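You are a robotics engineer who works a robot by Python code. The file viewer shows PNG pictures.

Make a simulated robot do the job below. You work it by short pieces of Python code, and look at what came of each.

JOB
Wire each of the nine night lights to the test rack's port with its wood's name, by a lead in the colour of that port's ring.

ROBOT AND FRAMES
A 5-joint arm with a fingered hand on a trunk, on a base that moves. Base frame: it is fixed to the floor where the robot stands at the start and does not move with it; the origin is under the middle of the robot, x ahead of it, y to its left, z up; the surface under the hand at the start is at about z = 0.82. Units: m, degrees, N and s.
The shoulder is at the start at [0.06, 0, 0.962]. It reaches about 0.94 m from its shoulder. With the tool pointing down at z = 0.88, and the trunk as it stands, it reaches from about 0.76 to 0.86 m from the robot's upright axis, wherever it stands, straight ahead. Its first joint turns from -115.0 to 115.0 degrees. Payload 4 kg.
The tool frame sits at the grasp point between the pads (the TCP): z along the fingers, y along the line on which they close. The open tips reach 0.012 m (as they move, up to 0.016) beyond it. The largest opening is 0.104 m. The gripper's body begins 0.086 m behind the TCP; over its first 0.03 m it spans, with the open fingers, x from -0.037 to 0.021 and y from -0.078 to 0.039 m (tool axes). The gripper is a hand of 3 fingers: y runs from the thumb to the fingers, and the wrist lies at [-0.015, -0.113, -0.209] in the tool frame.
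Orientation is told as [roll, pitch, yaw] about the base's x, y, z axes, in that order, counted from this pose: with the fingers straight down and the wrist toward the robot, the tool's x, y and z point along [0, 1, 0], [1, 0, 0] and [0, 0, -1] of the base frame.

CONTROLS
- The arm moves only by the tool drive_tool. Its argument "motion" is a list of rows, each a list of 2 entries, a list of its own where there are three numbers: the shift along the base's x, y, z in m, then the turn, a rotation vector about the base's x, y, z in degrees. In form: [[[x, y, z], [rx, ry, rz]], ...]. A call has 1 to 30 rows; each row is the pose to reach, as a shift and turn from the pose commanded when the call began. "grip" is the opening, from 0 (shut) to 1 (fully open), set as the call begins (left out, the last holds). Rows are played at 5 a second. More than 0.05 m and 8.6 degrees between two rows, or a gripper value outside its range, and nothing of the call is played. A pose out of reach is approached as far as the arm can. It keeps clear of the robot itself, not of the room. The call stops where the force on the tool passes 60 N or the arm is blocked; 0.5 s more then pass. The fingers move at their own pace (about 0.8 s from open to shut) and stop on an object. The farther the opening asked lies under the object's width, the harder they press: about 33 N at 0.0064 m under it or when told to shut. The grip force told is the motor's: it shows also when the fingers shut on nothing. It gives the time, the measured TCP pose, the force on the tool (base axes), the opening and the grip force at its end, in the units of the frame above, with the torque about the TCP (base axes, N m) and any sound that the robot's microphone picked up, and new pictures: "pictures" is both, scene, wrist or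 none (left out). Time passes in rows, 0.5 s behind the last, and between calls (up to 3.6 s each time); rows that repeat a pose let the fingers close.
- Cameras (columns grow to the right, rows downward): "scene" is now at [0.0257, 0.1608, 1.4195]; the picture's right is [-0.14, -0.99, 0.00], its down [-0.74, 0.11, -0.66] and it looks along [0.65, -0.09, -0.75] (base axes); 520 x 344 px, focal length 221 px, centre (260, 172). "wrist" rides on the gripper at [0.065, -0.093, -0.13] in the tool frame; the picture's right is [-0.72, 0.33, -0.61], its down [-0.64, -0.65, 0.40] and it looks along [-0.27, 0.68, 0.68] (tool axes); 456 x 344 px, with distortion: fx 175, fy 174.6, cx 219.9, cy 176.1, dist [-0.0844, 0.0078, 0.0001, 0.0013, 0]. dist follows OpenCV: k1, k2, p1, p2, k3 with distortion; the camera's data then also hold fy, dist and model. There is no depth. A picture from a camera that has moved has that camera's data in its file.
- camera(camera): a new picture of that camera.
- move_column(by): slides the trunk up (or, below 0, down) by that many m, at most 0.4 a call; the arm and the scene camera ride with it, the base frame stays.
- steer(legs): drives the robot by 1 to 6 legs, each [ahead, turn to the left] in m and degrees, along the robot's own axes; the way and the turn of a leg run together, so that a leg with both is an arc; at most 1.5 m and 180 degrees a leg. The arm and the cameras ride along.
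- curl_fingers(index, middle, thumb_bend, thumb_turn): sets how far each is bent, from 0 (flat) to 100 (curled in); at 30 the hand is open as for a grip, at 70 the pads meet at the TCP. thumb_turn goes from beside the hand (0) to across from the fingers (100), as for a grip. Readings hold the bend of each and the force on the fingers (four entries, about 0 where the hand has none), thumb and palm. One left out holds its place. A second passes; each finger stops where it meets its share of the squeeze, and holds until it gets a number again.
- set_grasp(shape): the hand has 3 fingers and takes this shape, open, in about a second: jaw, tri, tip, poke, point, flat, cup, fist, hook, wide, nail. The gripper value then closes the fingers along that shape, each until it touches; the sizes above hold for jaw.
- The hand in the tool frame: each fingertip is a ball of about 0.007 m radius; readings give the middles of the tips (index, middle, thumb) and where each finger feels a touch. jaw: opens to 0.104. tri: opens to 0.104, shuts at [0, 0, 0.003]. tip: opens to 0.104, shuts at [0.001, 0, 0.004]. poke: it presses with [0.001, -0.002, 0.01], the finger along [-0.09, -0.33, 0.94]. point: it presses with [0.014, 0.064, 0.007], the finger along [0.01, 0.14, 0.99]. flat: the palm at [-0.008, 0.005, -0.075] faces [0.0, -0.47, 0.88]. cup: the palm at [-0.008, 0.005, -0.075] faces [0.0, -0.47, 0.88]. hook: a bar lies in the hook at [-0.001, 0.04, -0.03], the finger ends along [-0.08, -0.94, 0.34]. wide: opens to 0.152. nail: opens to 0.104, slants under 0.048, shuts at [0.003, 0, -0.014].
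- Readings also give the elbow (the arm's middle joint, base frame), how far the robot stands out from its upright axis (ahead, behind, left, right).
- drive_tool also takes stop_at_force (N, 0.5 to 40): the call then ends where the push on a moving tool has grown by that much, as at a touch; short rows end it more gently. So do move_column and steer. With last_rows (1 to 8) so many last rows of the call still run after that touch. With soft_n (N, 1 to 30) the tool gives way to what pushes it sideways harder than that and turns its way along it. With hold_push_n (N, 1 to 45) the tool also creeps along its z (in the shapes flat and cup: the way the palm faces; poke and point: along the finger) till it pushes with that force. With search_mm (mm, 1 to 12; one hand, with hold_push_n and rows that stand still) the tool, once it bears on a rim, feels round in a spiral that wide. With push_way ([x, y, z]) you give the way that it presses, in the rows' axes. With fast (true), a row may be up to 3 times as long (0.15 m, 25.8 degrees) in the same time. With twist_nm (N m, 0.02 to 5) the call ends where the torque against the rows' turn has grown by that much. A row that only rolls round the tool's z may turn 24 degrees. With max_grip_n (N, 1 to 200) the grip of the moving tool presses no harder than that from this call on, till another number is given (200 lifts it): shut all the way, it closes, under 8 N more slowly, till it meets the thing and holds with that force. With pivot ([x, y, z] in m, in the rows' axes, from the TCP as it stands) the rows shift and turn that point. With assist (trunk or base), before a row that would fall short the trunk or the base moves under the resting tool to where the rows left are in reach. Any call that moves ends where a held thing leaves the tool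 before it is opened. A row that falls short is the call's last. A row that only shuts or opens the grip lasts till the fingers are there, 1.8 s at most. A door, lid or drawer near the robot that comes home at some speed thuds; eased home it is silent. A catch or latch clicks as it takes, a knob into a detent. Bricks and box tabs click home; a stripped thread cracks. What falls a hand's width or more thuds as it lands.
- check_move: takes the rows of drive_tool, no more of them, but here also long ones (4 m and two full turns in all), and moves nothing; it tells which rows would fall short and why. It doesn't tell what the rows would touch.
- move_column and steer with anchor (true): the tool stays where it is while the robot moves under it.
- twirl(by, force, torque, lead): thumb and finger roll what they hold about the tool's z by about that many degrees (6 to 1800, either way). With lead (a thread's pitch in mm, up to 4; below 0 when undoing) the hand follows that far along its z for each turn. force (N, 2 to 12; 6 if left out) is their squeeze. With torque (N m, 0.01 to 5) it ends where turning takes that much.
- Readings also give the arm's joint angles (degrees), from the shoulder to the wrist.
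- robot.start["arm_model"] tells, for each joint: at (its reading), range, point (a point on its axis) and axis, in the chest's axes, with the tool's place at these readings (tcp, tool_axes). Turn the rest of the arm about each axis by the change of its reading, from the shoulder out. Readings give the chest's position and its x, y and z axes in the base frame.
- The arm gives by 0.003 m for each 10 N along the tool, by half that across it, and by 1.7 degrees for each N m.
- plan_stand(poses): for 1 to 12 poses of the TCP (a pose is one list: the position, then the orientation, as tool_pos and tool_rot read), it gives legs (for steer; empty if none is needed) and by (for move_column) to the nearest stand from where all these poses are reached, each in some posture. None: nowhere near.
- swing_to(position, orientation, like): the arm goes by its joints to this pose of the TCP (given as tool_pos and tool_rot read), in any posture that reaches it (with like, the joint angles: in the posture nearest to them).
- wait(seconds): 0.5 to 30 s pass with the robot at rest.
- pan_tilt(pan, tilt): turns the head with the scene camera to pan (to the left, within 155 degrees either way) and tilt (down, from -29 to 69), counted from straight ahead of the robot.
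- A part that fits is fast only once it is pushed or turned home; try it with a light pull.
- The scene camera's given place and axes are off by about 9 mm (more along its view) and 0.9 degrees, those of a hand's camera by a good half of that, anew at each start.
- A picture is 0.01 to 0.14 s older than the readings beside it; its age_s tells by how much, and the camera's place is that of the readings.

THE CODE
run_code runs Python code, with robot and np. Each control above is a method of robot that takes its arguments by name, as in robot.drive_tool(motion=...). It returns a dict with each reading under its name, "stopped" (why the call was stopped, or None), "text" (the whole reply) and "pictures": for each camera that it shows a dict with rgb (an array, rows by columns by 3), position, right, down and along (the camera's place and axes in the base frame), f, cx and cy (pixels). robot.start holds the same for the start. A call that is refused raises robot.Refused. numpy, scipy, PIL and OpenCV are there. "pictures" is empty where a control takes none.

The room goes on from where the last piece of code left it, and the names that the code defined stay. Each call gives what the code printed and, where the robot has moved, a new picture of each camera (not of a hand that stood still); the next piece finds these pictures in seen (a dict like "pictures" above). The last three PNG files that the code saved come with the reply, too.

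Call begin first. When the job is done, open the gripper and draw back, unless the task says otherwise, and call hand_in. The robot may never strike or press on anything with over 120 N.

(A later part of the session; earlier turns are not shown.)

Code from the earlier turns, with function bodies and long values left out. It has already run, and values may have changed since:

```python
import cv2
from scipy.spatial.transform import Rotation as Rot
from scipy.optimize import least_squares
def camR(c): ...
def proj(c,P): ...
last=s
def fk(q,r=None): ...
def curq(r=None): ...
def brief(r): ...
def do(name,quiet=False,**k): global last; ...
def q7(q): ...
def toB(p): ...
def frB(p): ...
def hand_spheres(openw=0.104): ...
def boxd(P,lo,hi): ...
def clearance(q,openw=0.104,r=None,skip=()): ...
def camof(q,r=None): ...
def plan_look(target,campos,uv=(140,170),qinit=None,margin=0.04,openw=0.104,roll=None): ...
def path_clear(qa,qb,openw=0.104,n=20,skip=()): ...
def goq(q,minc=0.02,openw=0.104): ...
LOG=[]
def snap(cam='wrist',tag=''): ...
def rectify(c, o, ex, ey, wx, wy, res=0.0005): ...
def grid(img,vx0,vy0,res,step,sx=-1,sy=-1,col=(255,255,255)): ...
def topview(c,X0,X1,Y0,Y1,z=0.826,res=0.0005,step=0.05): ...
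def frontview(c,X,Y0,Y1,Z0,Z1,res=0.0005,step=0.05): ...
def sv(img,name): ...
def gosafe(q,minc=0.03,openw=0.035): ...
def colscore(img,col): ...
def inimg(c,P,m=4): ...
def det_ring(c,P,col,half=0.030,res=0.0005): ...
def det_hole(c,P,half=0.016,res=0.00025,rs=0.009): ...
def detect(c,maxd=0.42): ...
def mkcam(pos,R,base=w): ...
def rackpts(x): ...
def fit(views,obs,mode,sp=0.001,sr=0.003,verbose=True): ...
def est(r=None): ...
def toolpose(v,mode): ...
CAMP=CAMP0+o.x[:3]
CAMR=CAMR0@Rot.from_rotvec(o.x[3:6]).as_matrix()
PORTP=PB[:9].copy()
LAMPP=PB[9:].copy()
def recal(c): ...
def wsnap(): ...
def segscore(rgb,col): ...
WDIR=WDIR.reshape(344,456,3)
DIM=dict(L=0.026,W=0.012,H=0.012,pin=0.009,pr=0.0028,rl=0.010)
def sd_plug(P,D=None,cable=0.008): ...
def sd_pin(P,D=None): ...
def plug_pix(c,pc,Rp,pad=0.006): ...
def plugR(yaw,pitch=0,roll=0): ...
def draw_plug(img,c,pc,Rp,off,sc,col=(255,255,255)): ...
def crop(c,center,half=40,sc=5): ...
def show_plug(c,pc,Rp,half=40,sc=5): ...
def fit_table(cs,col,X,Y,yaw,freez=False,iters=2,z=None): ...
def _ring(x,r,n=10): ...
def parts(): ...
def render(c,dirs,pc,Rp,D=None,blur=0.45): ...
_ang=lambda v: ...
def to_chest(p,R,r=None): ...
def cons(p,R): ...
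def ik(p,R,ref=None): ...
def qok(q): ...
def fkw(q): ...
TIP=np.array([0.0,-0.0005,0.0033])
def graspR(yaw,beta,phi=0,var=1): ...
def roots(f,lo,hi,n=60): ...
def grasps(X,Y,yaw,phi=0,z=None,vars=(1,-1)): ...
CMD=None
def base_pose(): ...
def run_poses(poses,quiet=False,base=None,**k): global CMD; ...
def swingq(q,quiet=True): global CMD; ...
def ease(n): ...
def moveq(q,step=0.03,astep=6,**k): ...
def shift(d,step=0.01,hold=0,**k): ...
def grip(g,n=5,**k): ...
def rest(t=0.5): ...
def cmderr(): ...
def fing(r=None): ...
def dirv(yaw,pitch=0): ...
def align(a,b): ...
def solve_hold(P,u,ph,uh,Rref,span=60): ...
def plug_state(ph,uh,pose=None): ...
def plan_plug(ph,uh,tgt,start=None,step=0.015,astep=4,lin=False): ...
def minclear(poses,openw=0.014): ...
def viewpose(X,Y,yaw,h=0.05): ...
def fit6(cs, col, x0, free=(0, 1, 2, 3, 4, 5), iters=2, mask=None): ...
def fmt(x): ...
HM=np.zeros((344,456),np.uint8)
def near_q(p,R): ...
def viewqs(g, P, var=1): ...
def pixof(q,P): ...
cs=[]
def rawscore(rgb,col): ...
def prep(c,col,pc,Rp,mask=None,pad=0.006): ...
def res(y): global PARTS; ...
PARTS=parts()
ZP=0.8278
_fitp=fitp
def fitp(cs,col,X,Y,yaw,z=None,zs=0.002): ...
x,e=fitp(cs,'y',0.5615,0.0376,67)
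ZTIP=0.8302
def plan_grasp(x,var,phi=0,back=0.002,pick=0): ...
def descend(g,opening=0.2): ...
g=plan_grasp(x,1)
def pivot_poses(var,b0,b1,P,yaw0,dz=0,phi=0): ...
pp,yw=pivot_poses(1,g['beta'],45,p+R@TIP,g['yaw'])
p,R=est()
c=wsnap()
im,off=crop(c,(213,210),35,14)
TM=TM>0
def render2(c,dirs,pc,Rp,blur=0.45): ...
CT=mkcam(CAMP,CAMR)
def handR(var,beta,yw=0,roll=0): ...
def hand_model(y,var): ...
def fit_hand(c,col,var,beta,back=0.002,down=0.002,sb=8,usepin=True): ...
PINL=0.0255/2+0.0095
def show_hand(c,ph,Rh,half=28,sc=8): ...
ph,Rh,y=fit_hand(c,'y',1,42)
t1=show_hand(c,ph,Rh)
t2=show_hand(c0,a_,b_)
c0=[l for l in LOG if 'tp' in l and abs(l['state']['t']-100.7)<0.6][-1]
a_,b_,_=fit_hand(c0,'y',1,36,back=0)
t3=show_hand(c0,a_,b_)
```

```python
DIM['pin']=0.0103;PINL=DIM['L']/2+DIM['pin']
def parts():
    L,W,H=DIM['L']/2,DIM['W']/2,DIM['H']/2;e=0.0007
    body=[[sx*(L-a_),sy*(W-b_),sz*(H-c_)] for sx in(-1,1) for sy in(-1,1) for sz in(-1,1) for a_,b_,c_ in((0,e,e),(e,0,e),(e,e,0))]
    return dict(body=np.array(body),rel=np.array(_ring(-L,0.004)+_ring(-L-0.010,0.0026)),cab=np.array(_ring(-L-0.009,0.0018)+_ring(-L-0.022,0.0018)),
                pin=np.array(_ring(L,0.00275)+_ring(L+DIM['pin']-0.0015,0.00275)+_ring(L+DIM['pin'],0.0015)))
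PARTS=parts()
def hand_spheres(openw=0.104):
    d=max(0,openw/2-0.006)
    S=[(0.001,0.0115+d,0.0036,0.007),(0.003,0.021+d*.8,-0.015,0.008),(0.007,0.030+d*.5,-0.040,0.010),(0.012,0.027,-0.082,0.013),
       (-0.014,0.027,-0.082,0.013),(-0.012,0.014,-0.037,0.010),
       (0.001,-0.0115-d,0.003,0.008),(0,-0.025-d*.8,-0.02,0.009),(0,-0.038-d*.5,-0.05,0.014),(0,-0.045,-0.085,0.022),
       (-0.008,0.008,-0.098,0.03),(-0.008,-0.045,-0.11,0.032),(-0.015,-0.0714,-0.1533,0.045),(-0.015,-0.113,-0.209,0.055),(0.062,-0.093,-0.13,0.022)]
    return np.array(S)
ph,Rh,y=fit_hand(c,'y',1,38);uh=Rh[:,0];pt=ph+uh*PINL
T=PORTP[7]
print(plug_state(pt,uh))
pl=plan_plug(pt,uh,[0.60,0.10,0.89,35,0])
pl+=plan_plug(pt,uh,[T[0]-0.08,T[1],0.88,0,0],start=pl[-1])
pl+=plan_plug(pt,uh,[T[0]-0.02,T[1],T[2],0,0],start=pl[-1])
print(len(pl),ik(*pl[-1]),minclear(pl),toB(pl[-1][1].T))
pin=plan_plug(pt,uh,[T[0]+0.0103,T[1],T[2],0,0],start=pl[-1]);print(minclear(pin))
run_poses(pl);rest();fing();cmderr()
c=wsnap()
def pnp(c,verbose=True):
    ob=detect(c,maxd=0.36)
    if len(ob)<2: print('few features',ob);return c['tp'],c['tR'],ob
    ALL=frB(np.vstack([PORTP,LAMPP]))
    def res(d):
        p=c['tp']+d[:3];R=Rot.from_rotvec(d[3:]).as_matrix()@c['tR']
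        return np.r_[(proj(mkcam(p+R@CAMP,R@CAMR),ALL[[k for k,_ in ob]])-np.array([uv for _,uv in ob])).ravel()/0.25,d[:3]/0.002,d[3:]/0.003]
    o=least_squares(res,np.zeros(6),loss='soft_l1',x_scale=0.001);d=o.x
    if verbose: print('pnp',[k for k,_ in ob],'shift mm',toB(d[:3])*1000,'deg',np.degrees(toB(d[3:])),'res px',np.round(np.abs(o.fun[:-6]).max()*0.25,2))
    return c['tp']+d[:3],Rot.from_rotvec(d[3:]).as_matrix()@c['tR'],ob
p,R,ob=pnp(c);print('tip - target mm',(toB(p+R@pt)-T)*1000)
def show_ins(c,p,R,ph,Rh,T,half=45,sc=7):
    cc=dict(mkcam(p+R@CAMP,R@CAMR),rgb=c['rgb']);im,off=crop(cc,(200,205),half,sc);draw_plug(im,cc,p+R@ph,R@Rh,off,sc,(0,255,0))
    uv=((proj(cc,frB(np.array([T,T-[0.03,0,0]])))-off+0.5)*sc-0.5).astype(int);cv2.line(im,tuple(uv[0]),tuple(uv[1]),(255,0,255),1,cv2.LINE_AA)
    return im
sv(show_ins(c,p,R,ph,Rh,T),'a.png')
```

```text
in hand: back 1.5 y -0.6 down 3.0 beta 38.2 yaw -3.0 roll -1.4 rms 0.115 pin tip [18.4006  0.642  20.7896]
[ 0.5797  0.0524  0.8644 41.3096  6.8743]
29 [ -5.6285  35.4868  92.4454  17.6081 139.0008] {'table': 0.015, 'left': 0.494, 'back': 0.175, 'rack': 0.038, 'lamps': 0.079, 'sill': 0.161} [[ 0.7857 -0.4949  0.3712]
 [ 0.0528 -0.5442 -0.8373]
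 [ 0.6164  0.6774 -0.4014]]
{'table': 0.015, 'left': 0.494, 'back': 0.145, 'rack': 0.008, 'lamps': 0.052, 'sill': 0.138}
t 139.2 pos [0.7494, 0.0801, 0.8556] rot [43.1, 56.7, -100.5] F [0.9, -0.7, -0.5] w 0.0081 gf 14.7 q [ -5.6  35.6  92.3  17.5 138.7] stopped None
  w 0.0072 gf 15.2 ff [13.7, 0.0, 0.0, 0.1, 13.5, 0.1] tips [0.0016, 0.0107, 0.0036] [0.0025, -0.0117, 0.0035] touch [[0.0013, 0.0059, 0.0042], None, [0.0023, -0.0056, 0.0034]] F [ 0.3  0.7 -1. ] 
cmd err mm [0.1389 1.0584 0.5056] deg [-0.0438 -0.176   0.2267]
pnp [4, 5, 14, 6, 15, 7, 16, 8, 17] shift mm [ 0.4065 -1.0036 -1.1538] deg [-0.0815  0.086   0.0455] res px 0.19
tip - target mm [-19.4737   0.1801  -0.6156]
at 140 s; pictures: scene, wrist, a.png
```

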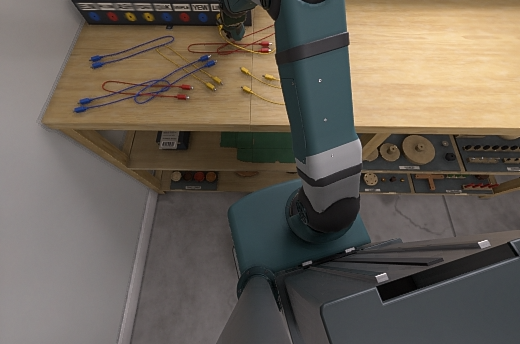

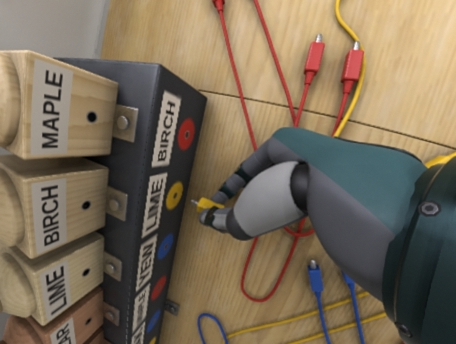

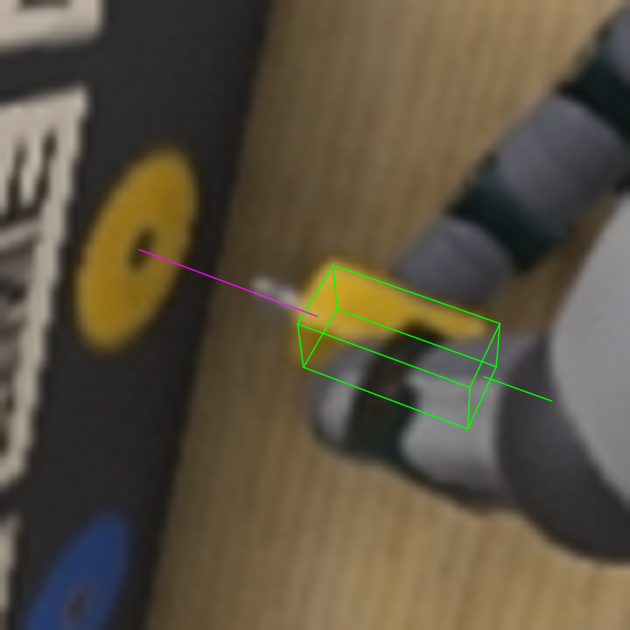

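```python
ph,Rh,y=fit_hand(c,'y',1,38,back=0.0015,down=0.003,sb=4);uh=Rh[:,0];pt=ph+uh*PINL
t0=show_hand(c,ph,Rh,40,6)
print('tip - target mm',(toB(p+R@pt)-T)*1000,toB(R@uh))
bias=p+R@pt-(lambda o:o[0]+o[1]@pt)(base_pose())   # seen minus commanded
Tc=T-toB(bias);print('bias',toB(bias)*1000)
run_poses(plan_plug(pt,uh,[Tc[0]-0.005,Tc[1],Tc[2],0,0],step=0.005),quiet=True)
def depth(): 
    p,R=est();return (toB(p+R@pt+bias)-T)*1000
r=run_poses(plan_plug(pt,uh,[Tc[0]+0.012,Tc[1],Tc[2],0,0],step=0.001,lin=True),stop_at_force=6);fing();print('depth',depth())
print(r['text'])
c=wsnap();p,R,ob=pnp(c);print('tip - target mm',(toB(p+R@pt)-T)*1000)
sv(np.hstack([t0,show_ins(c,p,R,ph,Rh,T,40,6)]),'a.png')
```

```text
in hand: back 2.9 y -0.2 down 2.6 beta 37.1 yaw -3.5 roll -0.2 rms 0.107 pin tip [20.0901  1.2457 20.9753]
tip - target mm [-17.9951  -0.8517  -0.5639] [ 0.9999 -0.0151  0.0046]
bias [ 0.5312  0.1872 -0.6111]
t 144.8 pos [0.7704, 0.074, 0.8548] rot [42.2, 55.2, -100.0] F [-2.0, 0.5, -0.1] w 0.0061 gf 33.0 q [ -4.9  38.7  86.2  21.3 136.4] stopped stopped in row 14: the force on the tool changed by as much as was asked; the commanded pose now lies on the row's line, as far along as the tool got
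  w 0.0061 gf 33.0 ff [32.0, 0.1, 0.0, 0.0, 32.6, 0.0] tips [0.0016, 0.0107, 0.0036] [-0.0007, -0.0096, 0.0022] touch [[-0.0004, 0.0073, 0.0027], None, [-0.0007, -0.0053, 0.0018]] F [-2.1 -0.1 -0.1] 
depth [ 3.9078  0.7812 -0.0849]
t: 144.8
tool_pos: [0.7704, 0.074, 0.8548]
tool_rot: [42.2, 55.2, -100.0]
ft_force: [-2.0, 0.5, -0.1]
ft_torque: [-0.02, -0.03, 0.0]
width: 0.0061
grip_force: 33.0
shape: tip
bend: [68.0, 100.0, 67.0, 100.0]
finger forces: [32.0, 0.1, 0.0, 0.0, 32.6, 0.0]
fingertips: [[0.0016, 0.0107, 0.0036], [-0.0092, -0.0025, -0.059], [-0.0007, -0.0096, 0.0022]]
touch: [[-0.0004, 0.0073, 0.0027], -, [-0.0007, -0.0053, 0.0018]]
joint angles: [-4.9, 38.7, 0.0, 86.2, 0.0, 21.3, 136.4]
elbow: [0.3034, 0.0231, 1.2037]
joints allow a turn about the tool's z of: [0.0, 0.0]
trunk travel left (down, up): [-0.475, 0.515]
robot x, y, heading: [0.0024, -0.0041, 0.0]
stands out: [0.786, 0.286, 0.326, 0.326]
chest position: [-0.0008, 0.0006, 0.9629]
chest axes: [[1.0, 0.0, 0.0002], [0.0, 1.0, -0.0001], [-0.0002, 0.0001, 1.0]]
head pan, tilt: [-15.0, 68.8]
stopped in row 14: the force on the tool changed by as much as was asked; the commanded pose now lies on the row's line, as far along as the tool got
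pnp [5, 14, 6, 15, 16, 8, 17] shift mm [ 0.4455 -0.9923 -0.3076] deg [ 0.0297  0.0807 -0.0049] res px 0.39
tip - target mm [ 3.8194 -0.3997  0.1804]
at 145 s; pictures: scene, wrist, a.png
```

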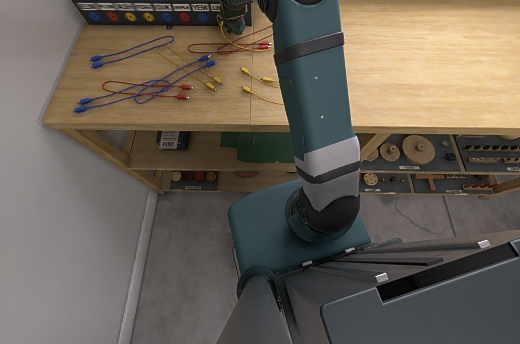

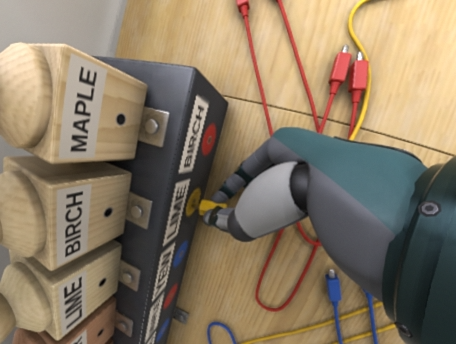

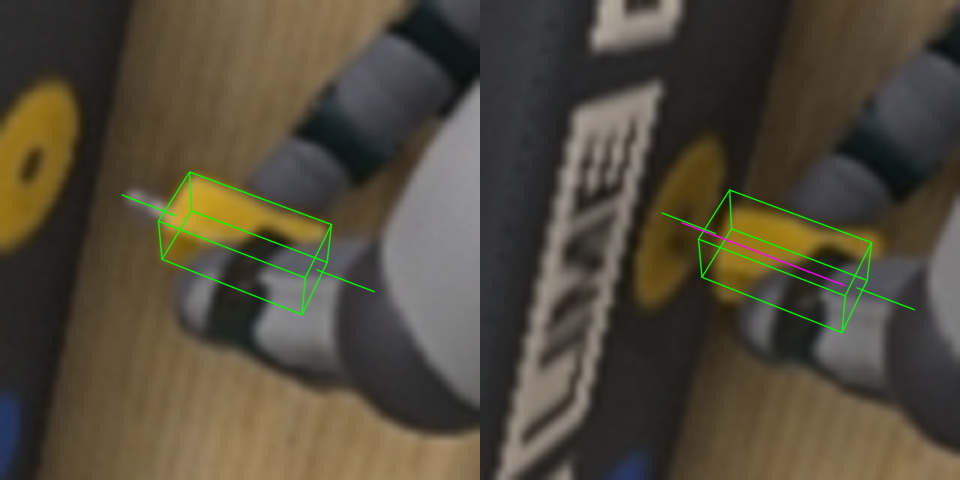

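```python
im,off=crop(c,(203,208),28,16)
cc=dict(mkcam(p+R@CAMP,R@CAMR),rgb=c['rgb'])
uv=((proj(cc,frB(np.array([T])))-off+0.5)*16-0.5).astype(int);cv2.circle(im,tuple(uv[0]),3,(255,0,255),1)
im=np.clip(im.astype(float)*1.5,0,255).astype(np.uint8)
sv(im,'a.png')
run_poses(plan_plug(pt,uh,[Tc[0]-0.022,Tc[1],Tc[2],0,0],step=0.003,lin=True),stop_at_force=6);rest();fing()
c=wsnap();ph2,Rh2,y=fit_hand(c,'y',1,50,back=0.002,down=0.003,sb=15);sv(show_hand(c,ph2,Rh2,28,10),'b.png')
```

```text
t 147.0 pos [0.7479, 0.0804, 0.8551] rot [42.4, 56.1, -100.3] F [0.0, 0.4, 0.7] w 0.007 gf 15.1 q [ -5.7  35.1  92.6  18.2 137.8] stopped None
  w 0.007 gf 15.0 ff [13.0, 0.1, 0.0, 0.0, 12.9, 0.1] tips [0.0016, 0.0107, 0.0036] [0.0016, -0.0106, 0.0031] touch [[0.0014, 0.0057, 0.0038], None, [0.0012, -0.0062, 0.003]] F [-0.8  0.5 -0.2] 
in hand: back 2.3 y -0.1 down 2.5 beta 40.6 yaw -2.3 roll -0.6 rms 0.087 pin tip [18.65    0.8171 21.6954]
at 148 s; pictures: scene, wrist, a.png, b.png
```

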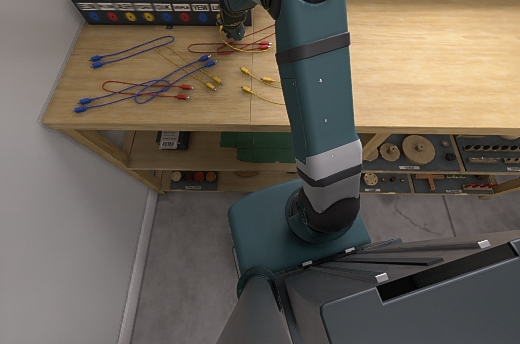

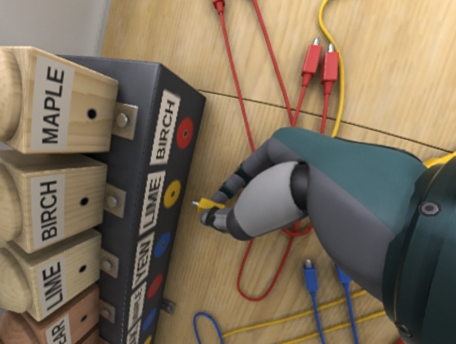

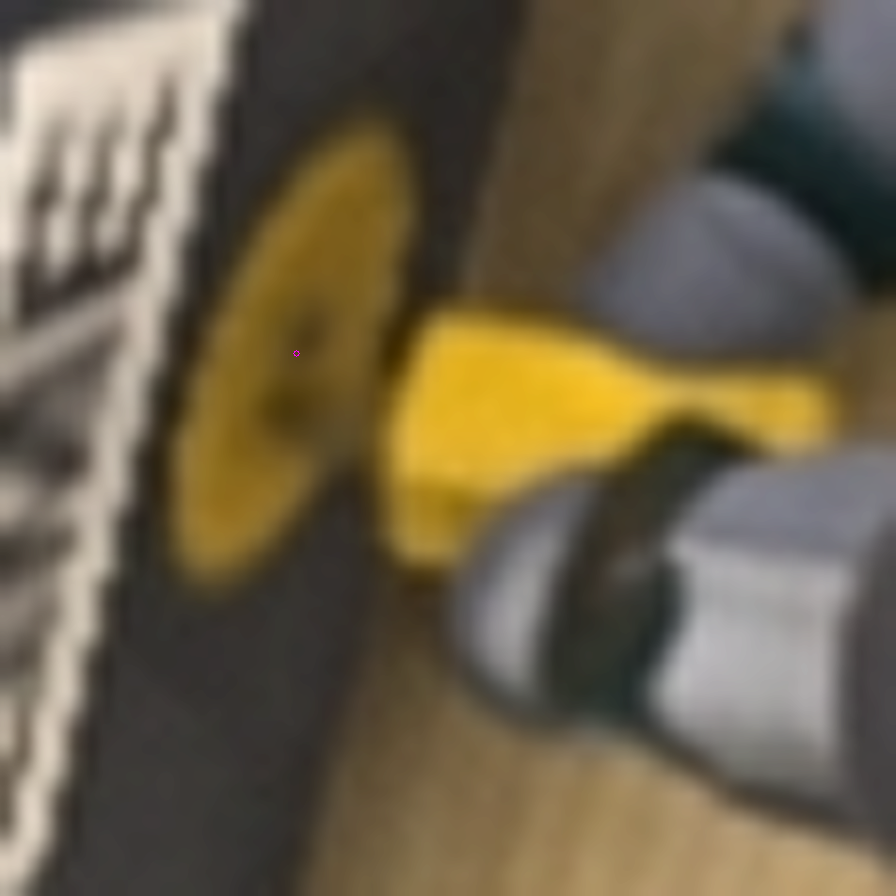

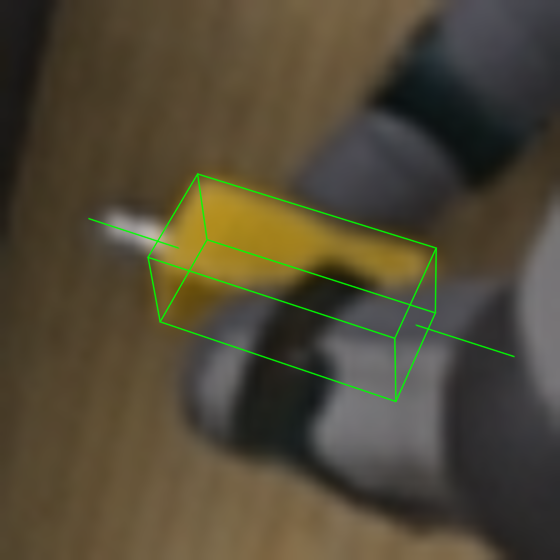

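```python
ph,Rh=ph2,Rh2;uh=Rh[:,0];pt=ph+uh*PINL
p,R,ob=pnp(c)
bias=p+R@pt-(lambda o:o[0]+o[1]@pt)(base_pose());Tc=T-toB(bias);print('bias',toB(bias)*1000)
def mf(r=None):
    r=r or last
    return toB(r.get('mean force',r['ft_force'])).round(1)
def tipto(d,dy=0,dz=0,step=0.003,hold=4,yaw=0,pitch=0,**k):
    pl=plan_plug(pt,uh,[Tc[0]+d/1000,Tc[1]+dy/1000,Tc[2]+dz/1000,yaw,pitch],step=step,lin=True)
    return run_poses(pl+[pl[-1]]*hold,quiet=True,**k)
def tile(c,label='',cen=(203,206),half=20,sc=7,gain=1.4):
    im,off=crop(c,cen,half,sc);im=np.clip(im.astype(float)*gain,0,255).astype(np.uint8)
    cv2.putText(im,label,(3,14),0,0.5,(255,255,255),1,cv2.LINE_AA);return im
def mosaic(ts,n=5):
    ts=ts+[np.zeros_like(ts[0])]*(-len(ts)%n)
    return np.vstack([np.hstack(ts[i:i+n]) for i in range(0,len(ts),n)])
ts=[]
for d in (-6,-3,-2,-1,0,1,2,3,4,5):
    r=tipto(d);F=mf();print(d,F,'gf',r['grip_force'],'tips',r['fingertips'][0],r['fingertips'][2],depth().round(1))
    ts.append(tile(wsnap(),str(d)))
    if F[0]<-3.5: break
sv(mosaic(ts),'a.png')
```

```text
pnp [4, 5, 14, 6, 15, 7, 16, 8, 17] shift mm [-0.7361 -0.7072 -0.2578] deg [-0.0892  0.0796  0.0931] res px 0.17
bias [ 1.2212 -0.3957 -0.4782]
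-6 [ 0.2 -0.4 -0.3] gf 15.2 tips [0.0016, 0.0107, 0.0036] [0.0011, -0.0111, 0.0033] [-5.2 -0.2  0.5]
-3 [-0.2 -0.1 -0.2] gf 14.4 tips [0.0016, 0.0107, 0.0036] [-0.0004, -0.0111, 0.0017] [-2.2  0.5  0.4]
-2 [-0.  -0.1 -0.2] gf 14.7 tips [0.0016, 0.0107, 0.0036] [0.0007, -0.0114, 0.0026] [-1.   0.4  0.5]
-1 [-0.1 -0.2  0. ] gf 15.1 tips [0.0016, 0.0107, 0.0036] [0.0007, -0.0114, 0.0026] [ 0.1 -0.1  0.7]
0 [ 0.1  0.  -0.1] gf 15.0 tips [0.0016, 0.0107, 0.0036] [0.0007, -0.0114, 0.0026] [1.3 0.2 0.7]
1 [ 0.1 -0.1  0.1] gf 15.0 tips [0.0016, 0.0107, 0.0036] [0.0007, -0.0114, 0.0026] [ 2.9 -0.1  0.1]
2 [-1.   0.3 -0.2] gf 14.7 tips [0.0016, 0.0107, 0.0036] [0.0007, -0.0114, 0.0026] [2.8 0.2 0.7]
3 [-1.7 -0.1 -0.5] gf 14.2 tips [0.003, 0.0099, 0.004] [-0.0046, -0.0096, 0.0022] [4.4 0.2 0.2]
4 [-1.9  0.1 -0.3] gf 14.4 tips [0.0011, 0.0106, 0.0038] [0.003, -0.0097, 0.002] [4.7 0.5 0.3]
5 [-2.3 -0.8 -1.3] gf 32.6 tips [0.0011, 0.0106, 0.0038] [0.0027, -0.01, 0.0023] [ 6.4 -0.5  0.3]
at 161 s; pictures: scene, wrist, a.png
```

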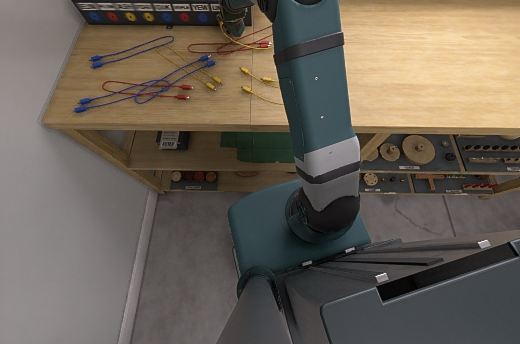

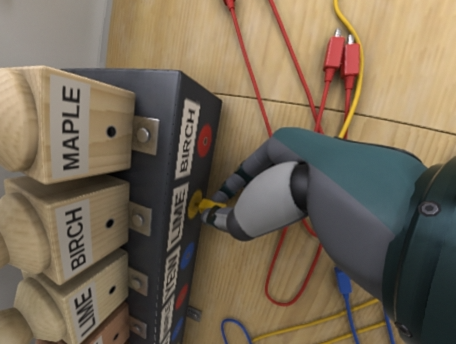

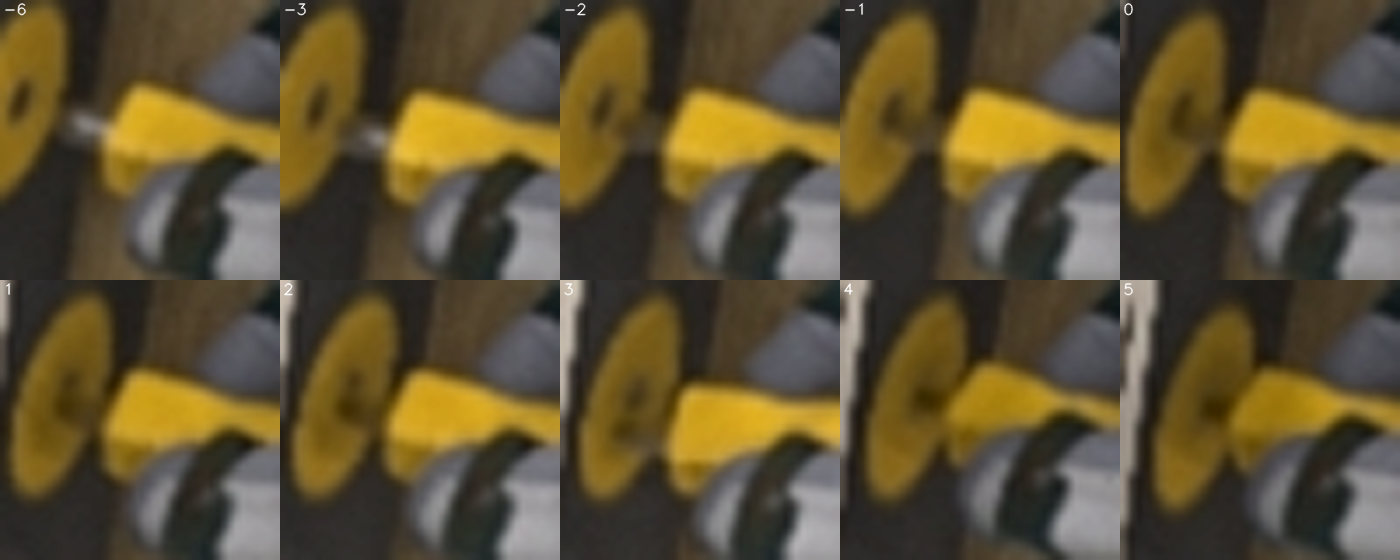

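```python
ts=[]
for d in (6,7,8,9,10,11,12,13,14,15):
    r=tipto(d);F=mf();print(d,F,'gf',r['grip_force'],'tips',r['fingertips'][0],r['fingertips'][2],depth().round(1),r.get('sound'),r['stopped'])
    ts.append(tile(wsnap(),str(d),cen=(208,208)))
    if F[0]<-9 or r['stopped']: break
sv(mosaic(ts),'a.png');print(r['text'])
```

```text
6 [-4.7 -1.6 -1.1] gf 33.0 tips [0.0011, 0.0106, 0.0038] [0.0027, -0.01, 0.0023] [ 6.9 -1.1  0.2] None None
7 [-3.7 -1.3 -1.1] gf 33.0 tips [0.0011, 0.0106, 0.0038] [0.0011, -0.0103, 0.0016] [ 7.7 -1.   0.1] None None
8 [-5.  -2.2 -2. ] gf 33.1 tips [0.0011, 0.0106, 0.0038] [0.0, -0.0101, 0.0017] [ 7.7 -1.   0.3] None None
9 [-6.6 -2.7 -1.9] gf 32.5 tips [0.0011, 0.0106, 0.0038] [0.0, -0.0101, 0.0017] [ 8.9 -0.5 -0.3] None None
10 [-8.1 -2.6 -2.3] gf 32.9 tips [0.0011, 0.0106, 0.0038] [0.0, -0.0101, 0.0017] [ 9.6 -0.9  0.4] None None
11 [-9.1 -2.9 -1.2] gf 32.7 tips [0.0011, 0.0106, 0.0038] [0.0, -0.0101, 0.0017] [10.1 -1.3 -0.7] None None
t: 167.7
tool_pos: [0.775, 0.0721, 0.854]
tool_rot: [43.7, 58.5, -103.1]
ft_force: [-8.9, 1.3, -0.8]
mean force: [-9.52, -0.15, -1.24]
ft_torque: [-0.03, 0.03, -0.03]
width: 0.0065
grip_force: 32.7
shape: tip
bend: [68.0, 100.0, 67.0, 100.0]
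finger forces: [32.8, 0.1, 0.0, 0.0, 30.6, 0.1]
fingertips: [[0.0011, 0.0106, 0.0038], [-0.0095, -0.0018, -0.0592], [0.0, -0.0101, 0.0017]]
touch: [[0.0012, 0.0068, 0.0036], -, [0.0, -0.005, 0.0018]]
joint angles: [-4.9, 39.2, 0.0, 86.5, 0.0, 18.9, 141.6]
elbow: [0.3032, 0.0216, 1.2]
joints allow a turn about the tool's z of: [0.0, 0.0]
trunk travel left (down, up): [-0.475, 0.515]
robot x, y, heading: [0.0024, -0.0041, 0.0]
stands out: [0.792, 0.286, 0.326, 0.326]
chest position: [-0.0003, 0.0001, 0.963]
chest axes: [[1.0, 0.0001, 0.0007], [-0.0001, 1.0, -0.0001], [-0.0007, 0.0001, 1.0]]
head pan, tilt: [-15.0, 68.8]
at 168 s; pictures: scene, wrist, a.png
```

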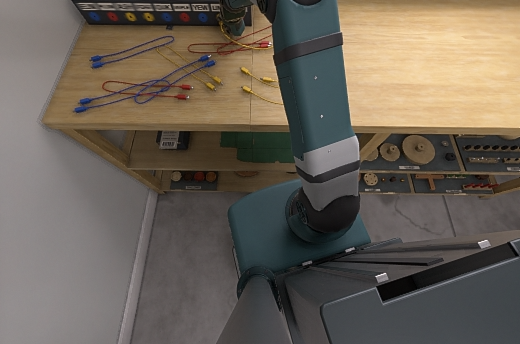

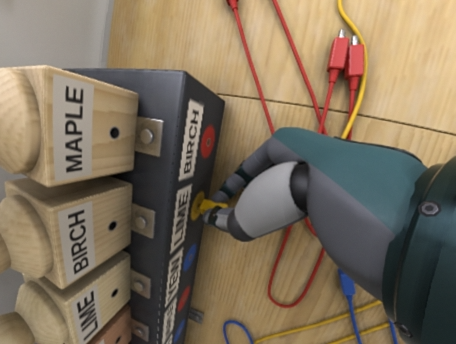

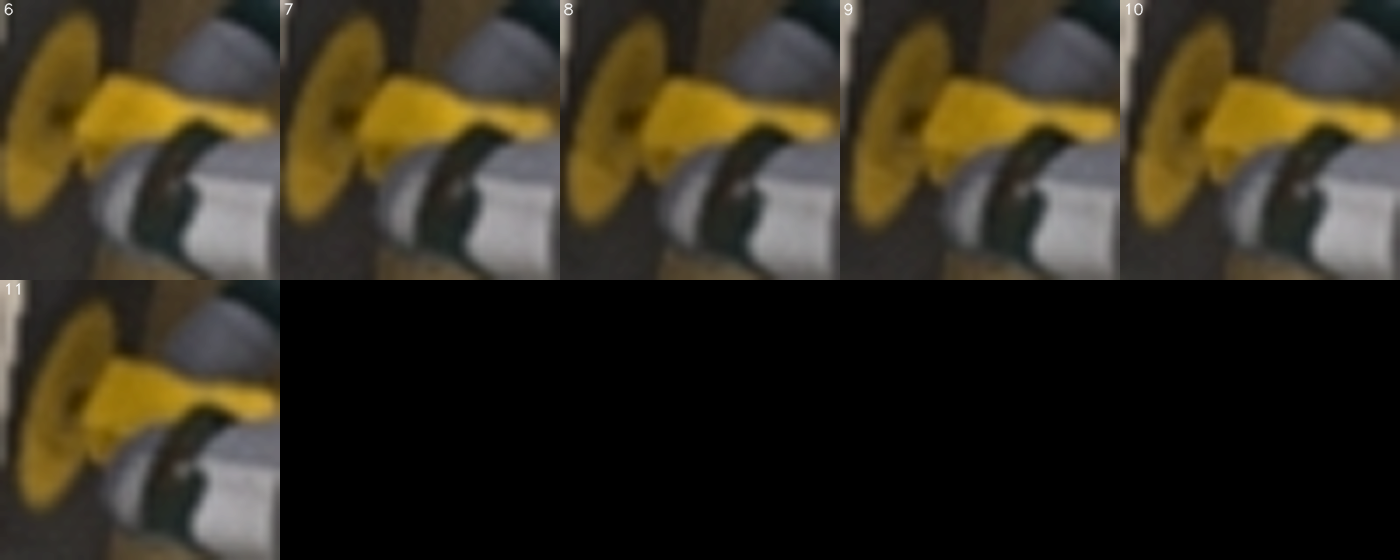

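```python
ts=[];dy=dz=0
F=mf()
for d in (11,12,13,14,15,16,17,18,19,20):
    dy+=np.clip(F[1]*0.3,-0.7,0.7);dz+=np.clip(F[2]*0.3,-0.7,0.7)
    r=tipto(d,dy,dz);F=mf();print(d,round(dy,1),round(dz,1),F,'gf',r['grip_force'],'tips',r['fingertips'][0],r['fingertips'][2],depth().round(1),r.get('sound'),r['stopped'],[k for k in r if 'sound' in k or 'hear' in k])
    ts.append(tile(wsnap(),str(d),cen=(208,208)))
    if F[0]<-20 or r['stopped']: break
sv(mosaic(ts),'a.png');print(r['text'])
```

```text
11 -0.7 -0.4 [-8.7 -1.7 -1. ] gf 33.5 tips [0.0011, 0.0106, 0.0038] [0.0, -0.0101, 0.0017] [10.1 -1.4 -0.9] None None []
12 -1.2 -0.7 [-10.9  -1.5  -0.3] gf 32.7 tips [0.0011, 0.0106, 0.0038] [0.0, -0.0101, 0.0017] [10.1 -1.3 -1.1] None None []
13 -1.7 -0.7 [-12.1  -0.4  -0.4] gf 33.1 tips [0.0011, 0.0106, 0.0038] [0.0, -0.0101, 0.0017] [10.9 -1.9 -0.7] None None []
14 -1.8 -0.9 [-13.6  -0.7  -0.4] gf 32.9 tips [0.0011, 0.0106, 0.0038] [0.0, -0.0101, 0.0017] [10.9 -1.8 -1.1] None None []
15 -2.0 -1.0 [-16.2  -0.1   0.4] gf 32.4 tips [0.0011, 0.0106, 0.0038] [0.0, -0.0101, 0.0017] [10.9 -2.4 -1. ] None None []
16 -2.0 -0.9 [-18.   -2.6  -0.2] gf 33.7 tips [0.0011, 0.0106, 0.0038] [-0.0047, -0.0085, 0.0009] [14.6 -2.4  0. ] None None []
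17 -2.7 -0.9 [-17.9  -2.2  -0.3] gf 34.0 tips [0.0011, 0.0106, 0.0038] [-0.0061, -0.0091, 0.0004] [14.8 -2.4 -0.3] None None []
18 -3.4 -1.0 [-19.   -1.5   0.2] gf 33.2 tips [0.0011, 0.0106, 0.0038] [-0.0073, -0.0091, 0.0014] [17.  -3.2 -0.3] None None []
19 -3.8 -1.0 [-19.6  -0.8   0. ] gf 33.2 tips [0.0011, 0.0106, 0.0038] [-0.0073, -0.0091, 0.0014] [16.9 -4.1 -0.1] None None []
20 -4.1 -1.0 [-19.5  -0.5   1.3] gf 33.1 tips [0.0011, 0.0106, 0.0038] [-0.0088, -0.0089, 0.001] [17.6 -4.1  0.2] None None []
t: 178.9
tool_pos: [0.7821, 0.0672, 0.8556]
tool_rot: [43.7, 58.0, -102.7]
ft_force: [-17.7, 6.0, 1.3]
mean force: [-18.86, 5.04, 1.3]
ft_torque: [0.13, 0.16, -0.02]
width: 0.0063
grip_force: 33.1
shape: tip
bend: [68.0, 100.0, 67.0, 100.0]
finger forces: [29.5, 0.1, 0.1, 0.0, 34.1, 0.0]
fingertips: [[0.0011, 0.0106, 0.0038], [-0.0095, -0.0018, -0.0592], [-0.0088, -0.0089, 0.001]]
touch: [[0.0005, 0.0053, 0.0039], -, [-0.0068, -0.0037, 0.0008]]
joint angles: [-4.4, 40.4, 0.0, 84.3, 0.0, 20.1, 140.7]
elbow: [0.3078, 0.0186, 1.1981]
joints allow a turn about the tool's z of: [0.0, 0.0]
trunk travel left (down, up): [-0.475, 0.515]
robot x, y, heading: [0.0024, -0.0041, 0.0]
stands out: [0.796, 0.286, 0.326, 0.326]
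chest position: [-0.0026, 0.0004, 0.9628]
chest axes: [[1.0, 0.0001, 0.0018], [-0.0001, 1.0, -0.0006], [-0.0018, 0.0006, 1.0]]
head pan, tilt: [-15.0, 68.8]
at 179 s; pictures: scene, wrist, a.png
```

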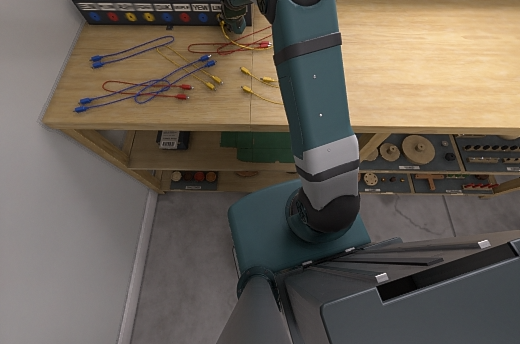

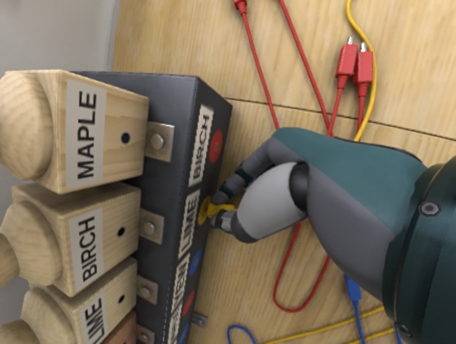

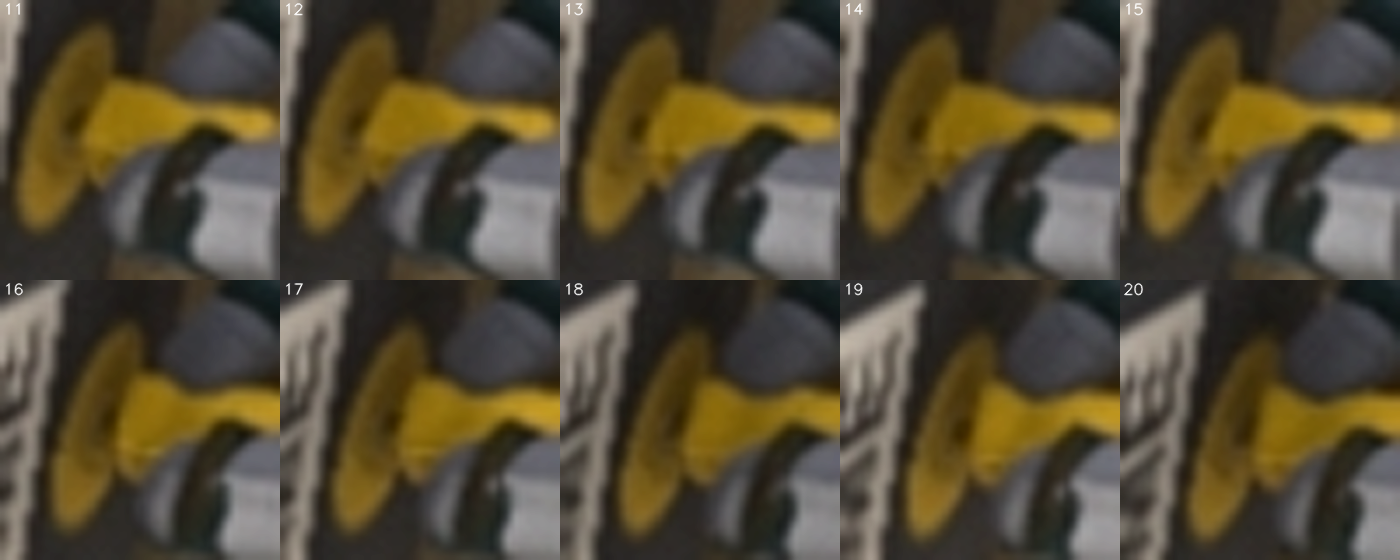

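```python
ts=[]
for d in (18,16,14,12,10,9,8,7,6):
    dy+=np.clip(F[1]*0.3,-0.7,0.7);dz+=np.clip(F[2]*0.3,-0.7,0.7)
    r=tipto(d,dy,dz);F=mf();print(d,round(dy,1),round(dz,1),F,'gf',r['grip_force'],'tips',r['fingertips'][0],r['fingertips'][2],depth().round(1),r['stopped'])
    ts.append(tile(wsnap(),str(d),cen=(208,208)))
    if F[0]>0.5 or r['stopped']: break
sv(mosaic(ts),'a.png')
```

```text
18 -4.2 -0.6 [-16.8   0.2   1.2] gf 33.4 tips [0.0011, 0.0106, 0.0038] [-0.0088, -0.0089, 0.001] [17.3 -4.2  0.3] None
16 -4.2 -0.2 [-12.6   0.6  -0.8] gf 32.8 tips [0.0011, 0.0106, 0.0038] [-0.0088, -0.0089, 0.001] [17.  -4.3  0.8] None
14 -4.0 -0.4 [-9.6  0.5 -0. ] gf 33.0 tips [0.0011, 0.0106, 0.0038] [-0.0072, -0.0097, 0.0008] [16.9 -3.4  0.1] None
12 -3.8 -0.4 [-5.4  0.3 -0.6] gf 32.6 tips [0.0011, 0.0106, 0.0038] [-0.0072, -0.0097, 0.0008] [16.6 -3.8 -1. ] None
10 -3.7 -0.6 [ 6.8  2.9 -0.9] gf 32.9 tips [0.0011, 0.0106, 0.0038] [-0.0058, -0.0085, 0.0023] [15.3 -2.8  0.3] None
at 185 s; pictures: scene, wrist, a.png
```

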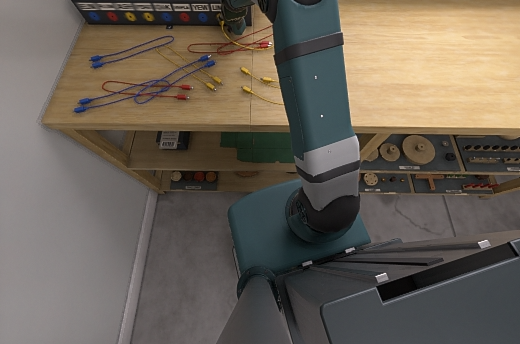

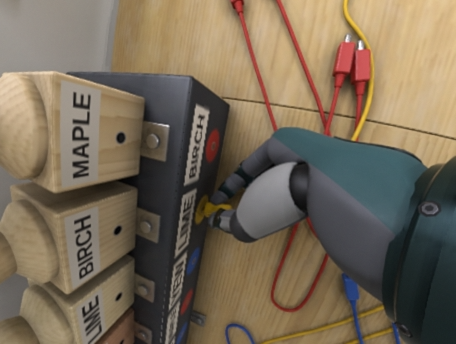

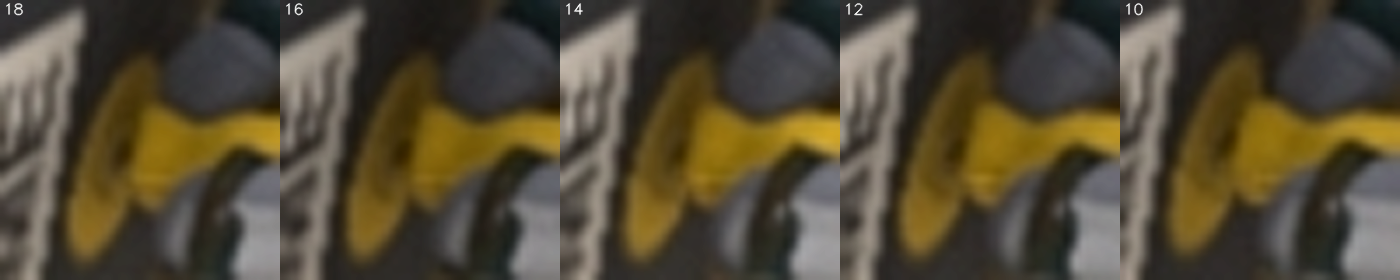

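```python
def base_pose():
    return CMD if CMD is not None else est()
def relax(n=4,tol=0.8):
    for i in range(n):
        F=mf()
        if np.abs(F).max()<tol: break
        shift(np.clip(F*0.00022,-0.002,0.002),hold=4,quiet=True)
    print('relaxed',mf())
relax()
CMD=None
grip(0.2,n=5,quiet=True);fing()
c=wsnap();t1=tile(c,cen=(210,208),half=35,sc=6)
p,R=base_pose()
run_poses([(p-R[:,2]*d,R) for d in (0.005,0.012,0.02)],stop_at_force=4);
p,R=est();CMD=None
moveq(ik(p+frB([-0.025,0,0.035]),R));rest();fing()
c2=wsnap();p,R,ob=pnp(c2)
def nominal(c2,T,half=30,sc=8,gain=1.4,roll=0):
    p,R,ob=pnp(c2,verbose=False)
    cc=dict(mkcam(p+R@CAMP,R@CAMR),rgb=c2['rgb']);pc=frB(T-[DIM['L']/2,0,0])
    im,off=crop(cc,proj(cc,pc)[0],half,sc);im=np.clip(im.astype(float)*gain,0,255).astype(np.uint8);im2=im.copy();draw_plug(im2,cc,pc,plugR(0,0,np.radians(roll)),off,sc,(0,255,0));return im,im2,cc
i1,i2,cc=nominal(c2,T,roll=55)
sv(np.hstack([i1,i2]),'a.png');sv(t1,'b.png')
```

```text
relaxed [ 1.5 -0.3  0.4]
  w 0.0223 gf 0.0 ff [0.0, 0.0, 0.1, 0.0, 0.0, 0.1] tips [-0.0002, 0.017, 0.0041] [-0.0006, -0.0188, 0.0034] touch None F [ 0.8  0.4 -1. ] 
t 192.3 pos [0.764, 0.0613, 0.8631] rot [45.3, 57.9, -101.4] F [1.0, 0.6, -0.3] w 0.0223 gf 0.2 q [ -4.   36.4  90.3  17.2 140.1] stopped None
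t 193.2 pos [0.7387, 0.0706, 0.8978] rot [45.2, 58.3, -101.1] F [0.3, -0.8, -1.0] w 0.0223 gf 0.2 q [ -5.   30.   94.8  19.1 141. ] stopped None
  w 0.0223 gf 0.1 ff [0.1, 0.0, 0.0, 0.0, 0.1, 0.0] tips [-0.0002, 0.017, 0.0041] [-0.0006, -0.0188, 0.0034] touch None F [ 0.2  1.1 -0.3] 
pnp [4, 5, 14, 6, 15, 16, 8, 17] shift mm [ 0.4761 -0.6855 -0.8219] deg [-0.0049  0.0494  0.0235] res px 0.18
at 194 s; pictures: scene, wrist, a.png, b.png
```

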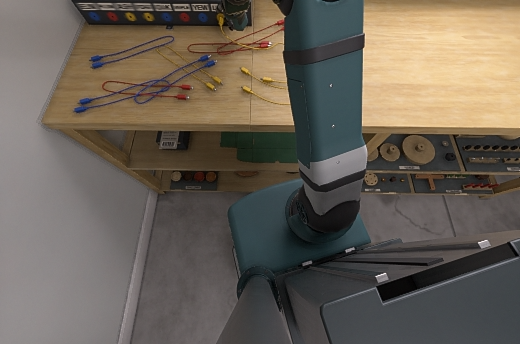

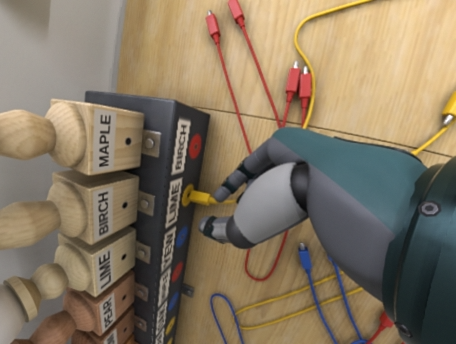

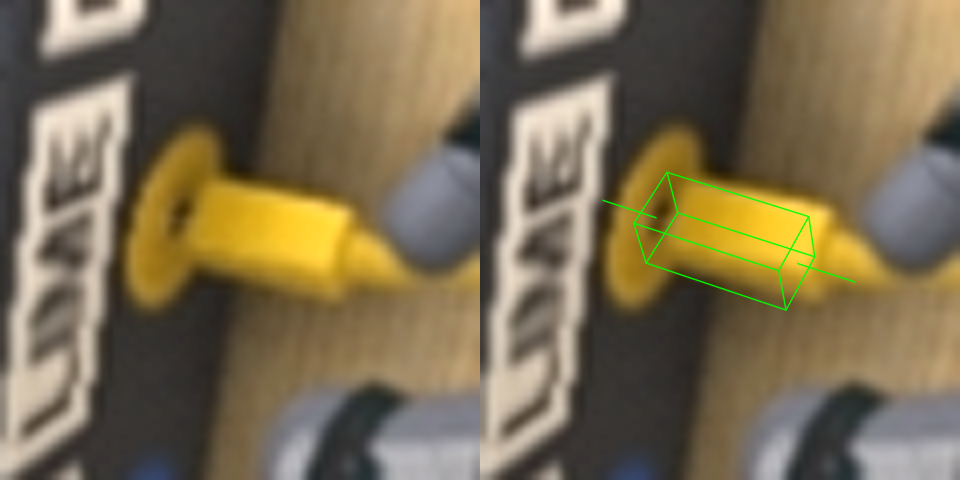

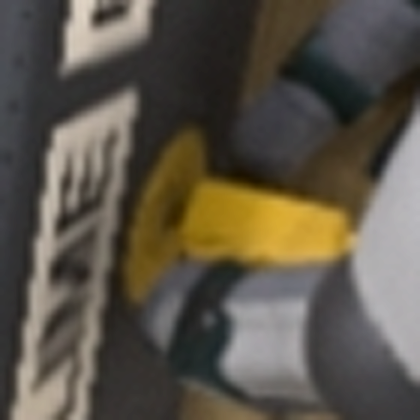

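```python
cands=[]
for cp,uv,qi in [([0.70,0.29,1.0],(150,190),[-5,35,85,35,140]),([0.66,0.17,0.97],(120,150),[0,35,90,20,140]),([0.63,0.20,0.93],(80,180),[0,35,95,-10,-90])]:
    q,cst=plan_look(frB(T-[0.01,0,0]),frB(cp),uv=uv,qinit=qi,margin=0.025,openw=0.022)
    print(q,cst,toB(camof(q)[0]),toB(fk(q)[0]),pixof(q,frB(T)),min(clearance(q,0.022).values()));cands.append(q)
```

```text
[-10.8443  55.2449  44.5904  80.6058 170.    ] 0.012513992641998678 [0.7099 0.277  1.0254] [0.6747 0.3271 0.8665] [136.3841 189.1006] 0.024746494464990117
[ 6.44   34.4994 88.2308 20.8862 30.0188] 0.05942655675071494 [0.6286 0.2015 1.0061] [0.7037 0.1632 0.8582] [ 99.0957 137.4628] 0.02473296628190448
[  7.4254  34.2245  99.9718 -14.2186  24.9828] 0.03626657651752028 [0.6065 0.1882 0.967 ] [0.7366 0.1547 0.8625] [ 74.7012 162.3864] 0.024381091274659483
at 194 s; pictures: none, as the robot has not moved
```

```python
def poseTCP(P,yaw,beta,var=1,phi0=45):
    P=frB(P);f=lambda phi:cons(P,graspR(yaw,beta,phi,var))
    phi=min(roots(f,-100,100,41),key=lambda x:abs(x-phi0*var));return P,graspR(yaw,beta,phi,var),phi
P,R,phi=poseTCP([0.695,0.294,0.895],0,12);q=ik(P,R);print(phi,q,toB(camof(q)[0]),clearance(q,0.022),path_clear(curq(),q,0.022),pixof(q,frB(T)))
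moveq(q);rest();c3=wsnap()
i1,i2,cc3=nominal(c3,T,roll=55,half=25,sc=10)
sv(np.hstack([i1,i2]),'a.png')
```

```text
41.43015644319434 [ -5.0783  45.8721  58.236   65.6064 119.2203] [0.7265 0.272  1.0618] {'table': 0.05379822730719675, 'left': 0.4834087286825925, 'back': 0.13059637340379374, 'rack': 0.03954027454280785, 'lamps': 0.02619637340379368, 'sill': 0.1440378418232423} {'table': 0.049, 'left': 0.483, 'back': 0.131, 'rack': 0.031, 'lamps': 0.026, 'sill': 0.144} [178.3321 177.6871]
t 195.7 pos [0.7483, 0.0832, 0.896] rot [11.8, 41.4, -106.8] F [1.1, 0.7, -0.8] w 0.0223 gf 0.1 q [ -5.   46.   58.   66.  119.1] stopped None
at 196 s; pictures: scene, wrist, a.png
```

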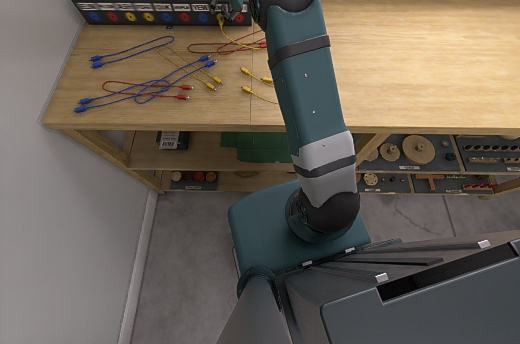

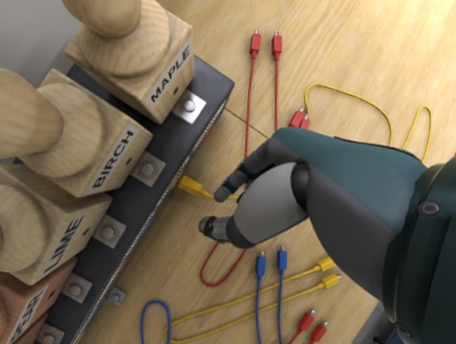

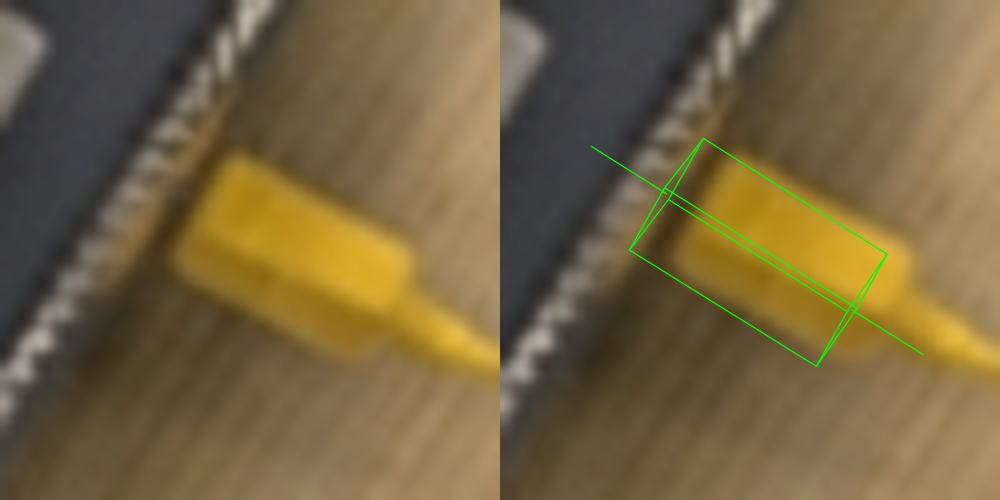

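```python
def fixcam(c):
    p,R,ob=pnp(c,verbose=False);c=dict(c);c.update(mkcam(p+R@CAMP,R@CAMR));return c
f2,f3=fixcam(c2),fixcam(c3)
pnp(c3)
def fit_in(cs,col,T,roll=55,gap=0.003):
    x=np.array([T[0]-DIM['L']/2-gap,T[1],T[2],0,0,np.radians(roll)])
    for it in range(2):
        pr=[]
        for c in cs:
            m=np.zeros((344,456),np.uint8)
            ring=proj(c,frB(np.array([T+[0,0.018*np.cos(t),0.018*np.sin(t)] for t in np.linspace(0,6.28,20)])))
            if T[2]<0.88: cv2.fillConvexPoly(m,cv2.convexHull(np.round(ring).astype(np.int32)),1)
            p=prep(c,col,frB(x[:3]),plugR(*x[3:]),mask=(m==0)&(HM==0),pad=0.005)
            if p: pr.append((c,p))
        def res(xx):
            u=plugR(*xx[3:])[:,0];tip=xx[:3]+toB(u)*(T[0]-xx[0])
            return np.r_[np.concatenate([render(c,p[0],frB(xx[:3]),plugR(*xx[3:]),blur=0.7 if it==0 else 0.4)-p[1] for c,p in pr]),(tip-T)[1:]/0.0005,xx[3:5]/0.15]
        o=least_squares(res,x,x_scale=[.001,.001,.001,.05,.05,.05],max_nfev=25);x=o.x
    print('seated: gap %.1f mm  dY %.1f dZ %.1f yaw %.1f pitch %.1f roll %.1f rms %.3f'%((T[0]-x[0]-DIM['L']/2)*1000,(x[1]-T[1])*1000,(x[2]-T[2])*1000,*np.degrees(x[3:]),np.sqrt(np.mean(o.fun**2))))
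    return x
xi=fit_in([f2,f3],'y',T);xi=fit_in([f2,f3],'y',T,roll=80)
sv(np.hstack([show_plug(c,frB(xi[:3]),plugR(*xi[3:]),25,10) for c in (f2,f3)]),'a.png')
```

```text
pnp [14, 15, 16, 17] shift mm [ 0.405  -0.6947 -1.7579] deg [-0.0088  0.0154  0.1284] res px 0.17
seated: gap 4.4 mm  dY -1.8 dZ -1.1 yaw 4.0 pitch -2.9 roll 43.6 rms 0.086
seated: gap 4.4 mm  dY -1.8 dZ -1.1 yaw 4.0 pitch -2.9 roll 43.6 rms 0.087
at 196 s; pictures: a.png
```

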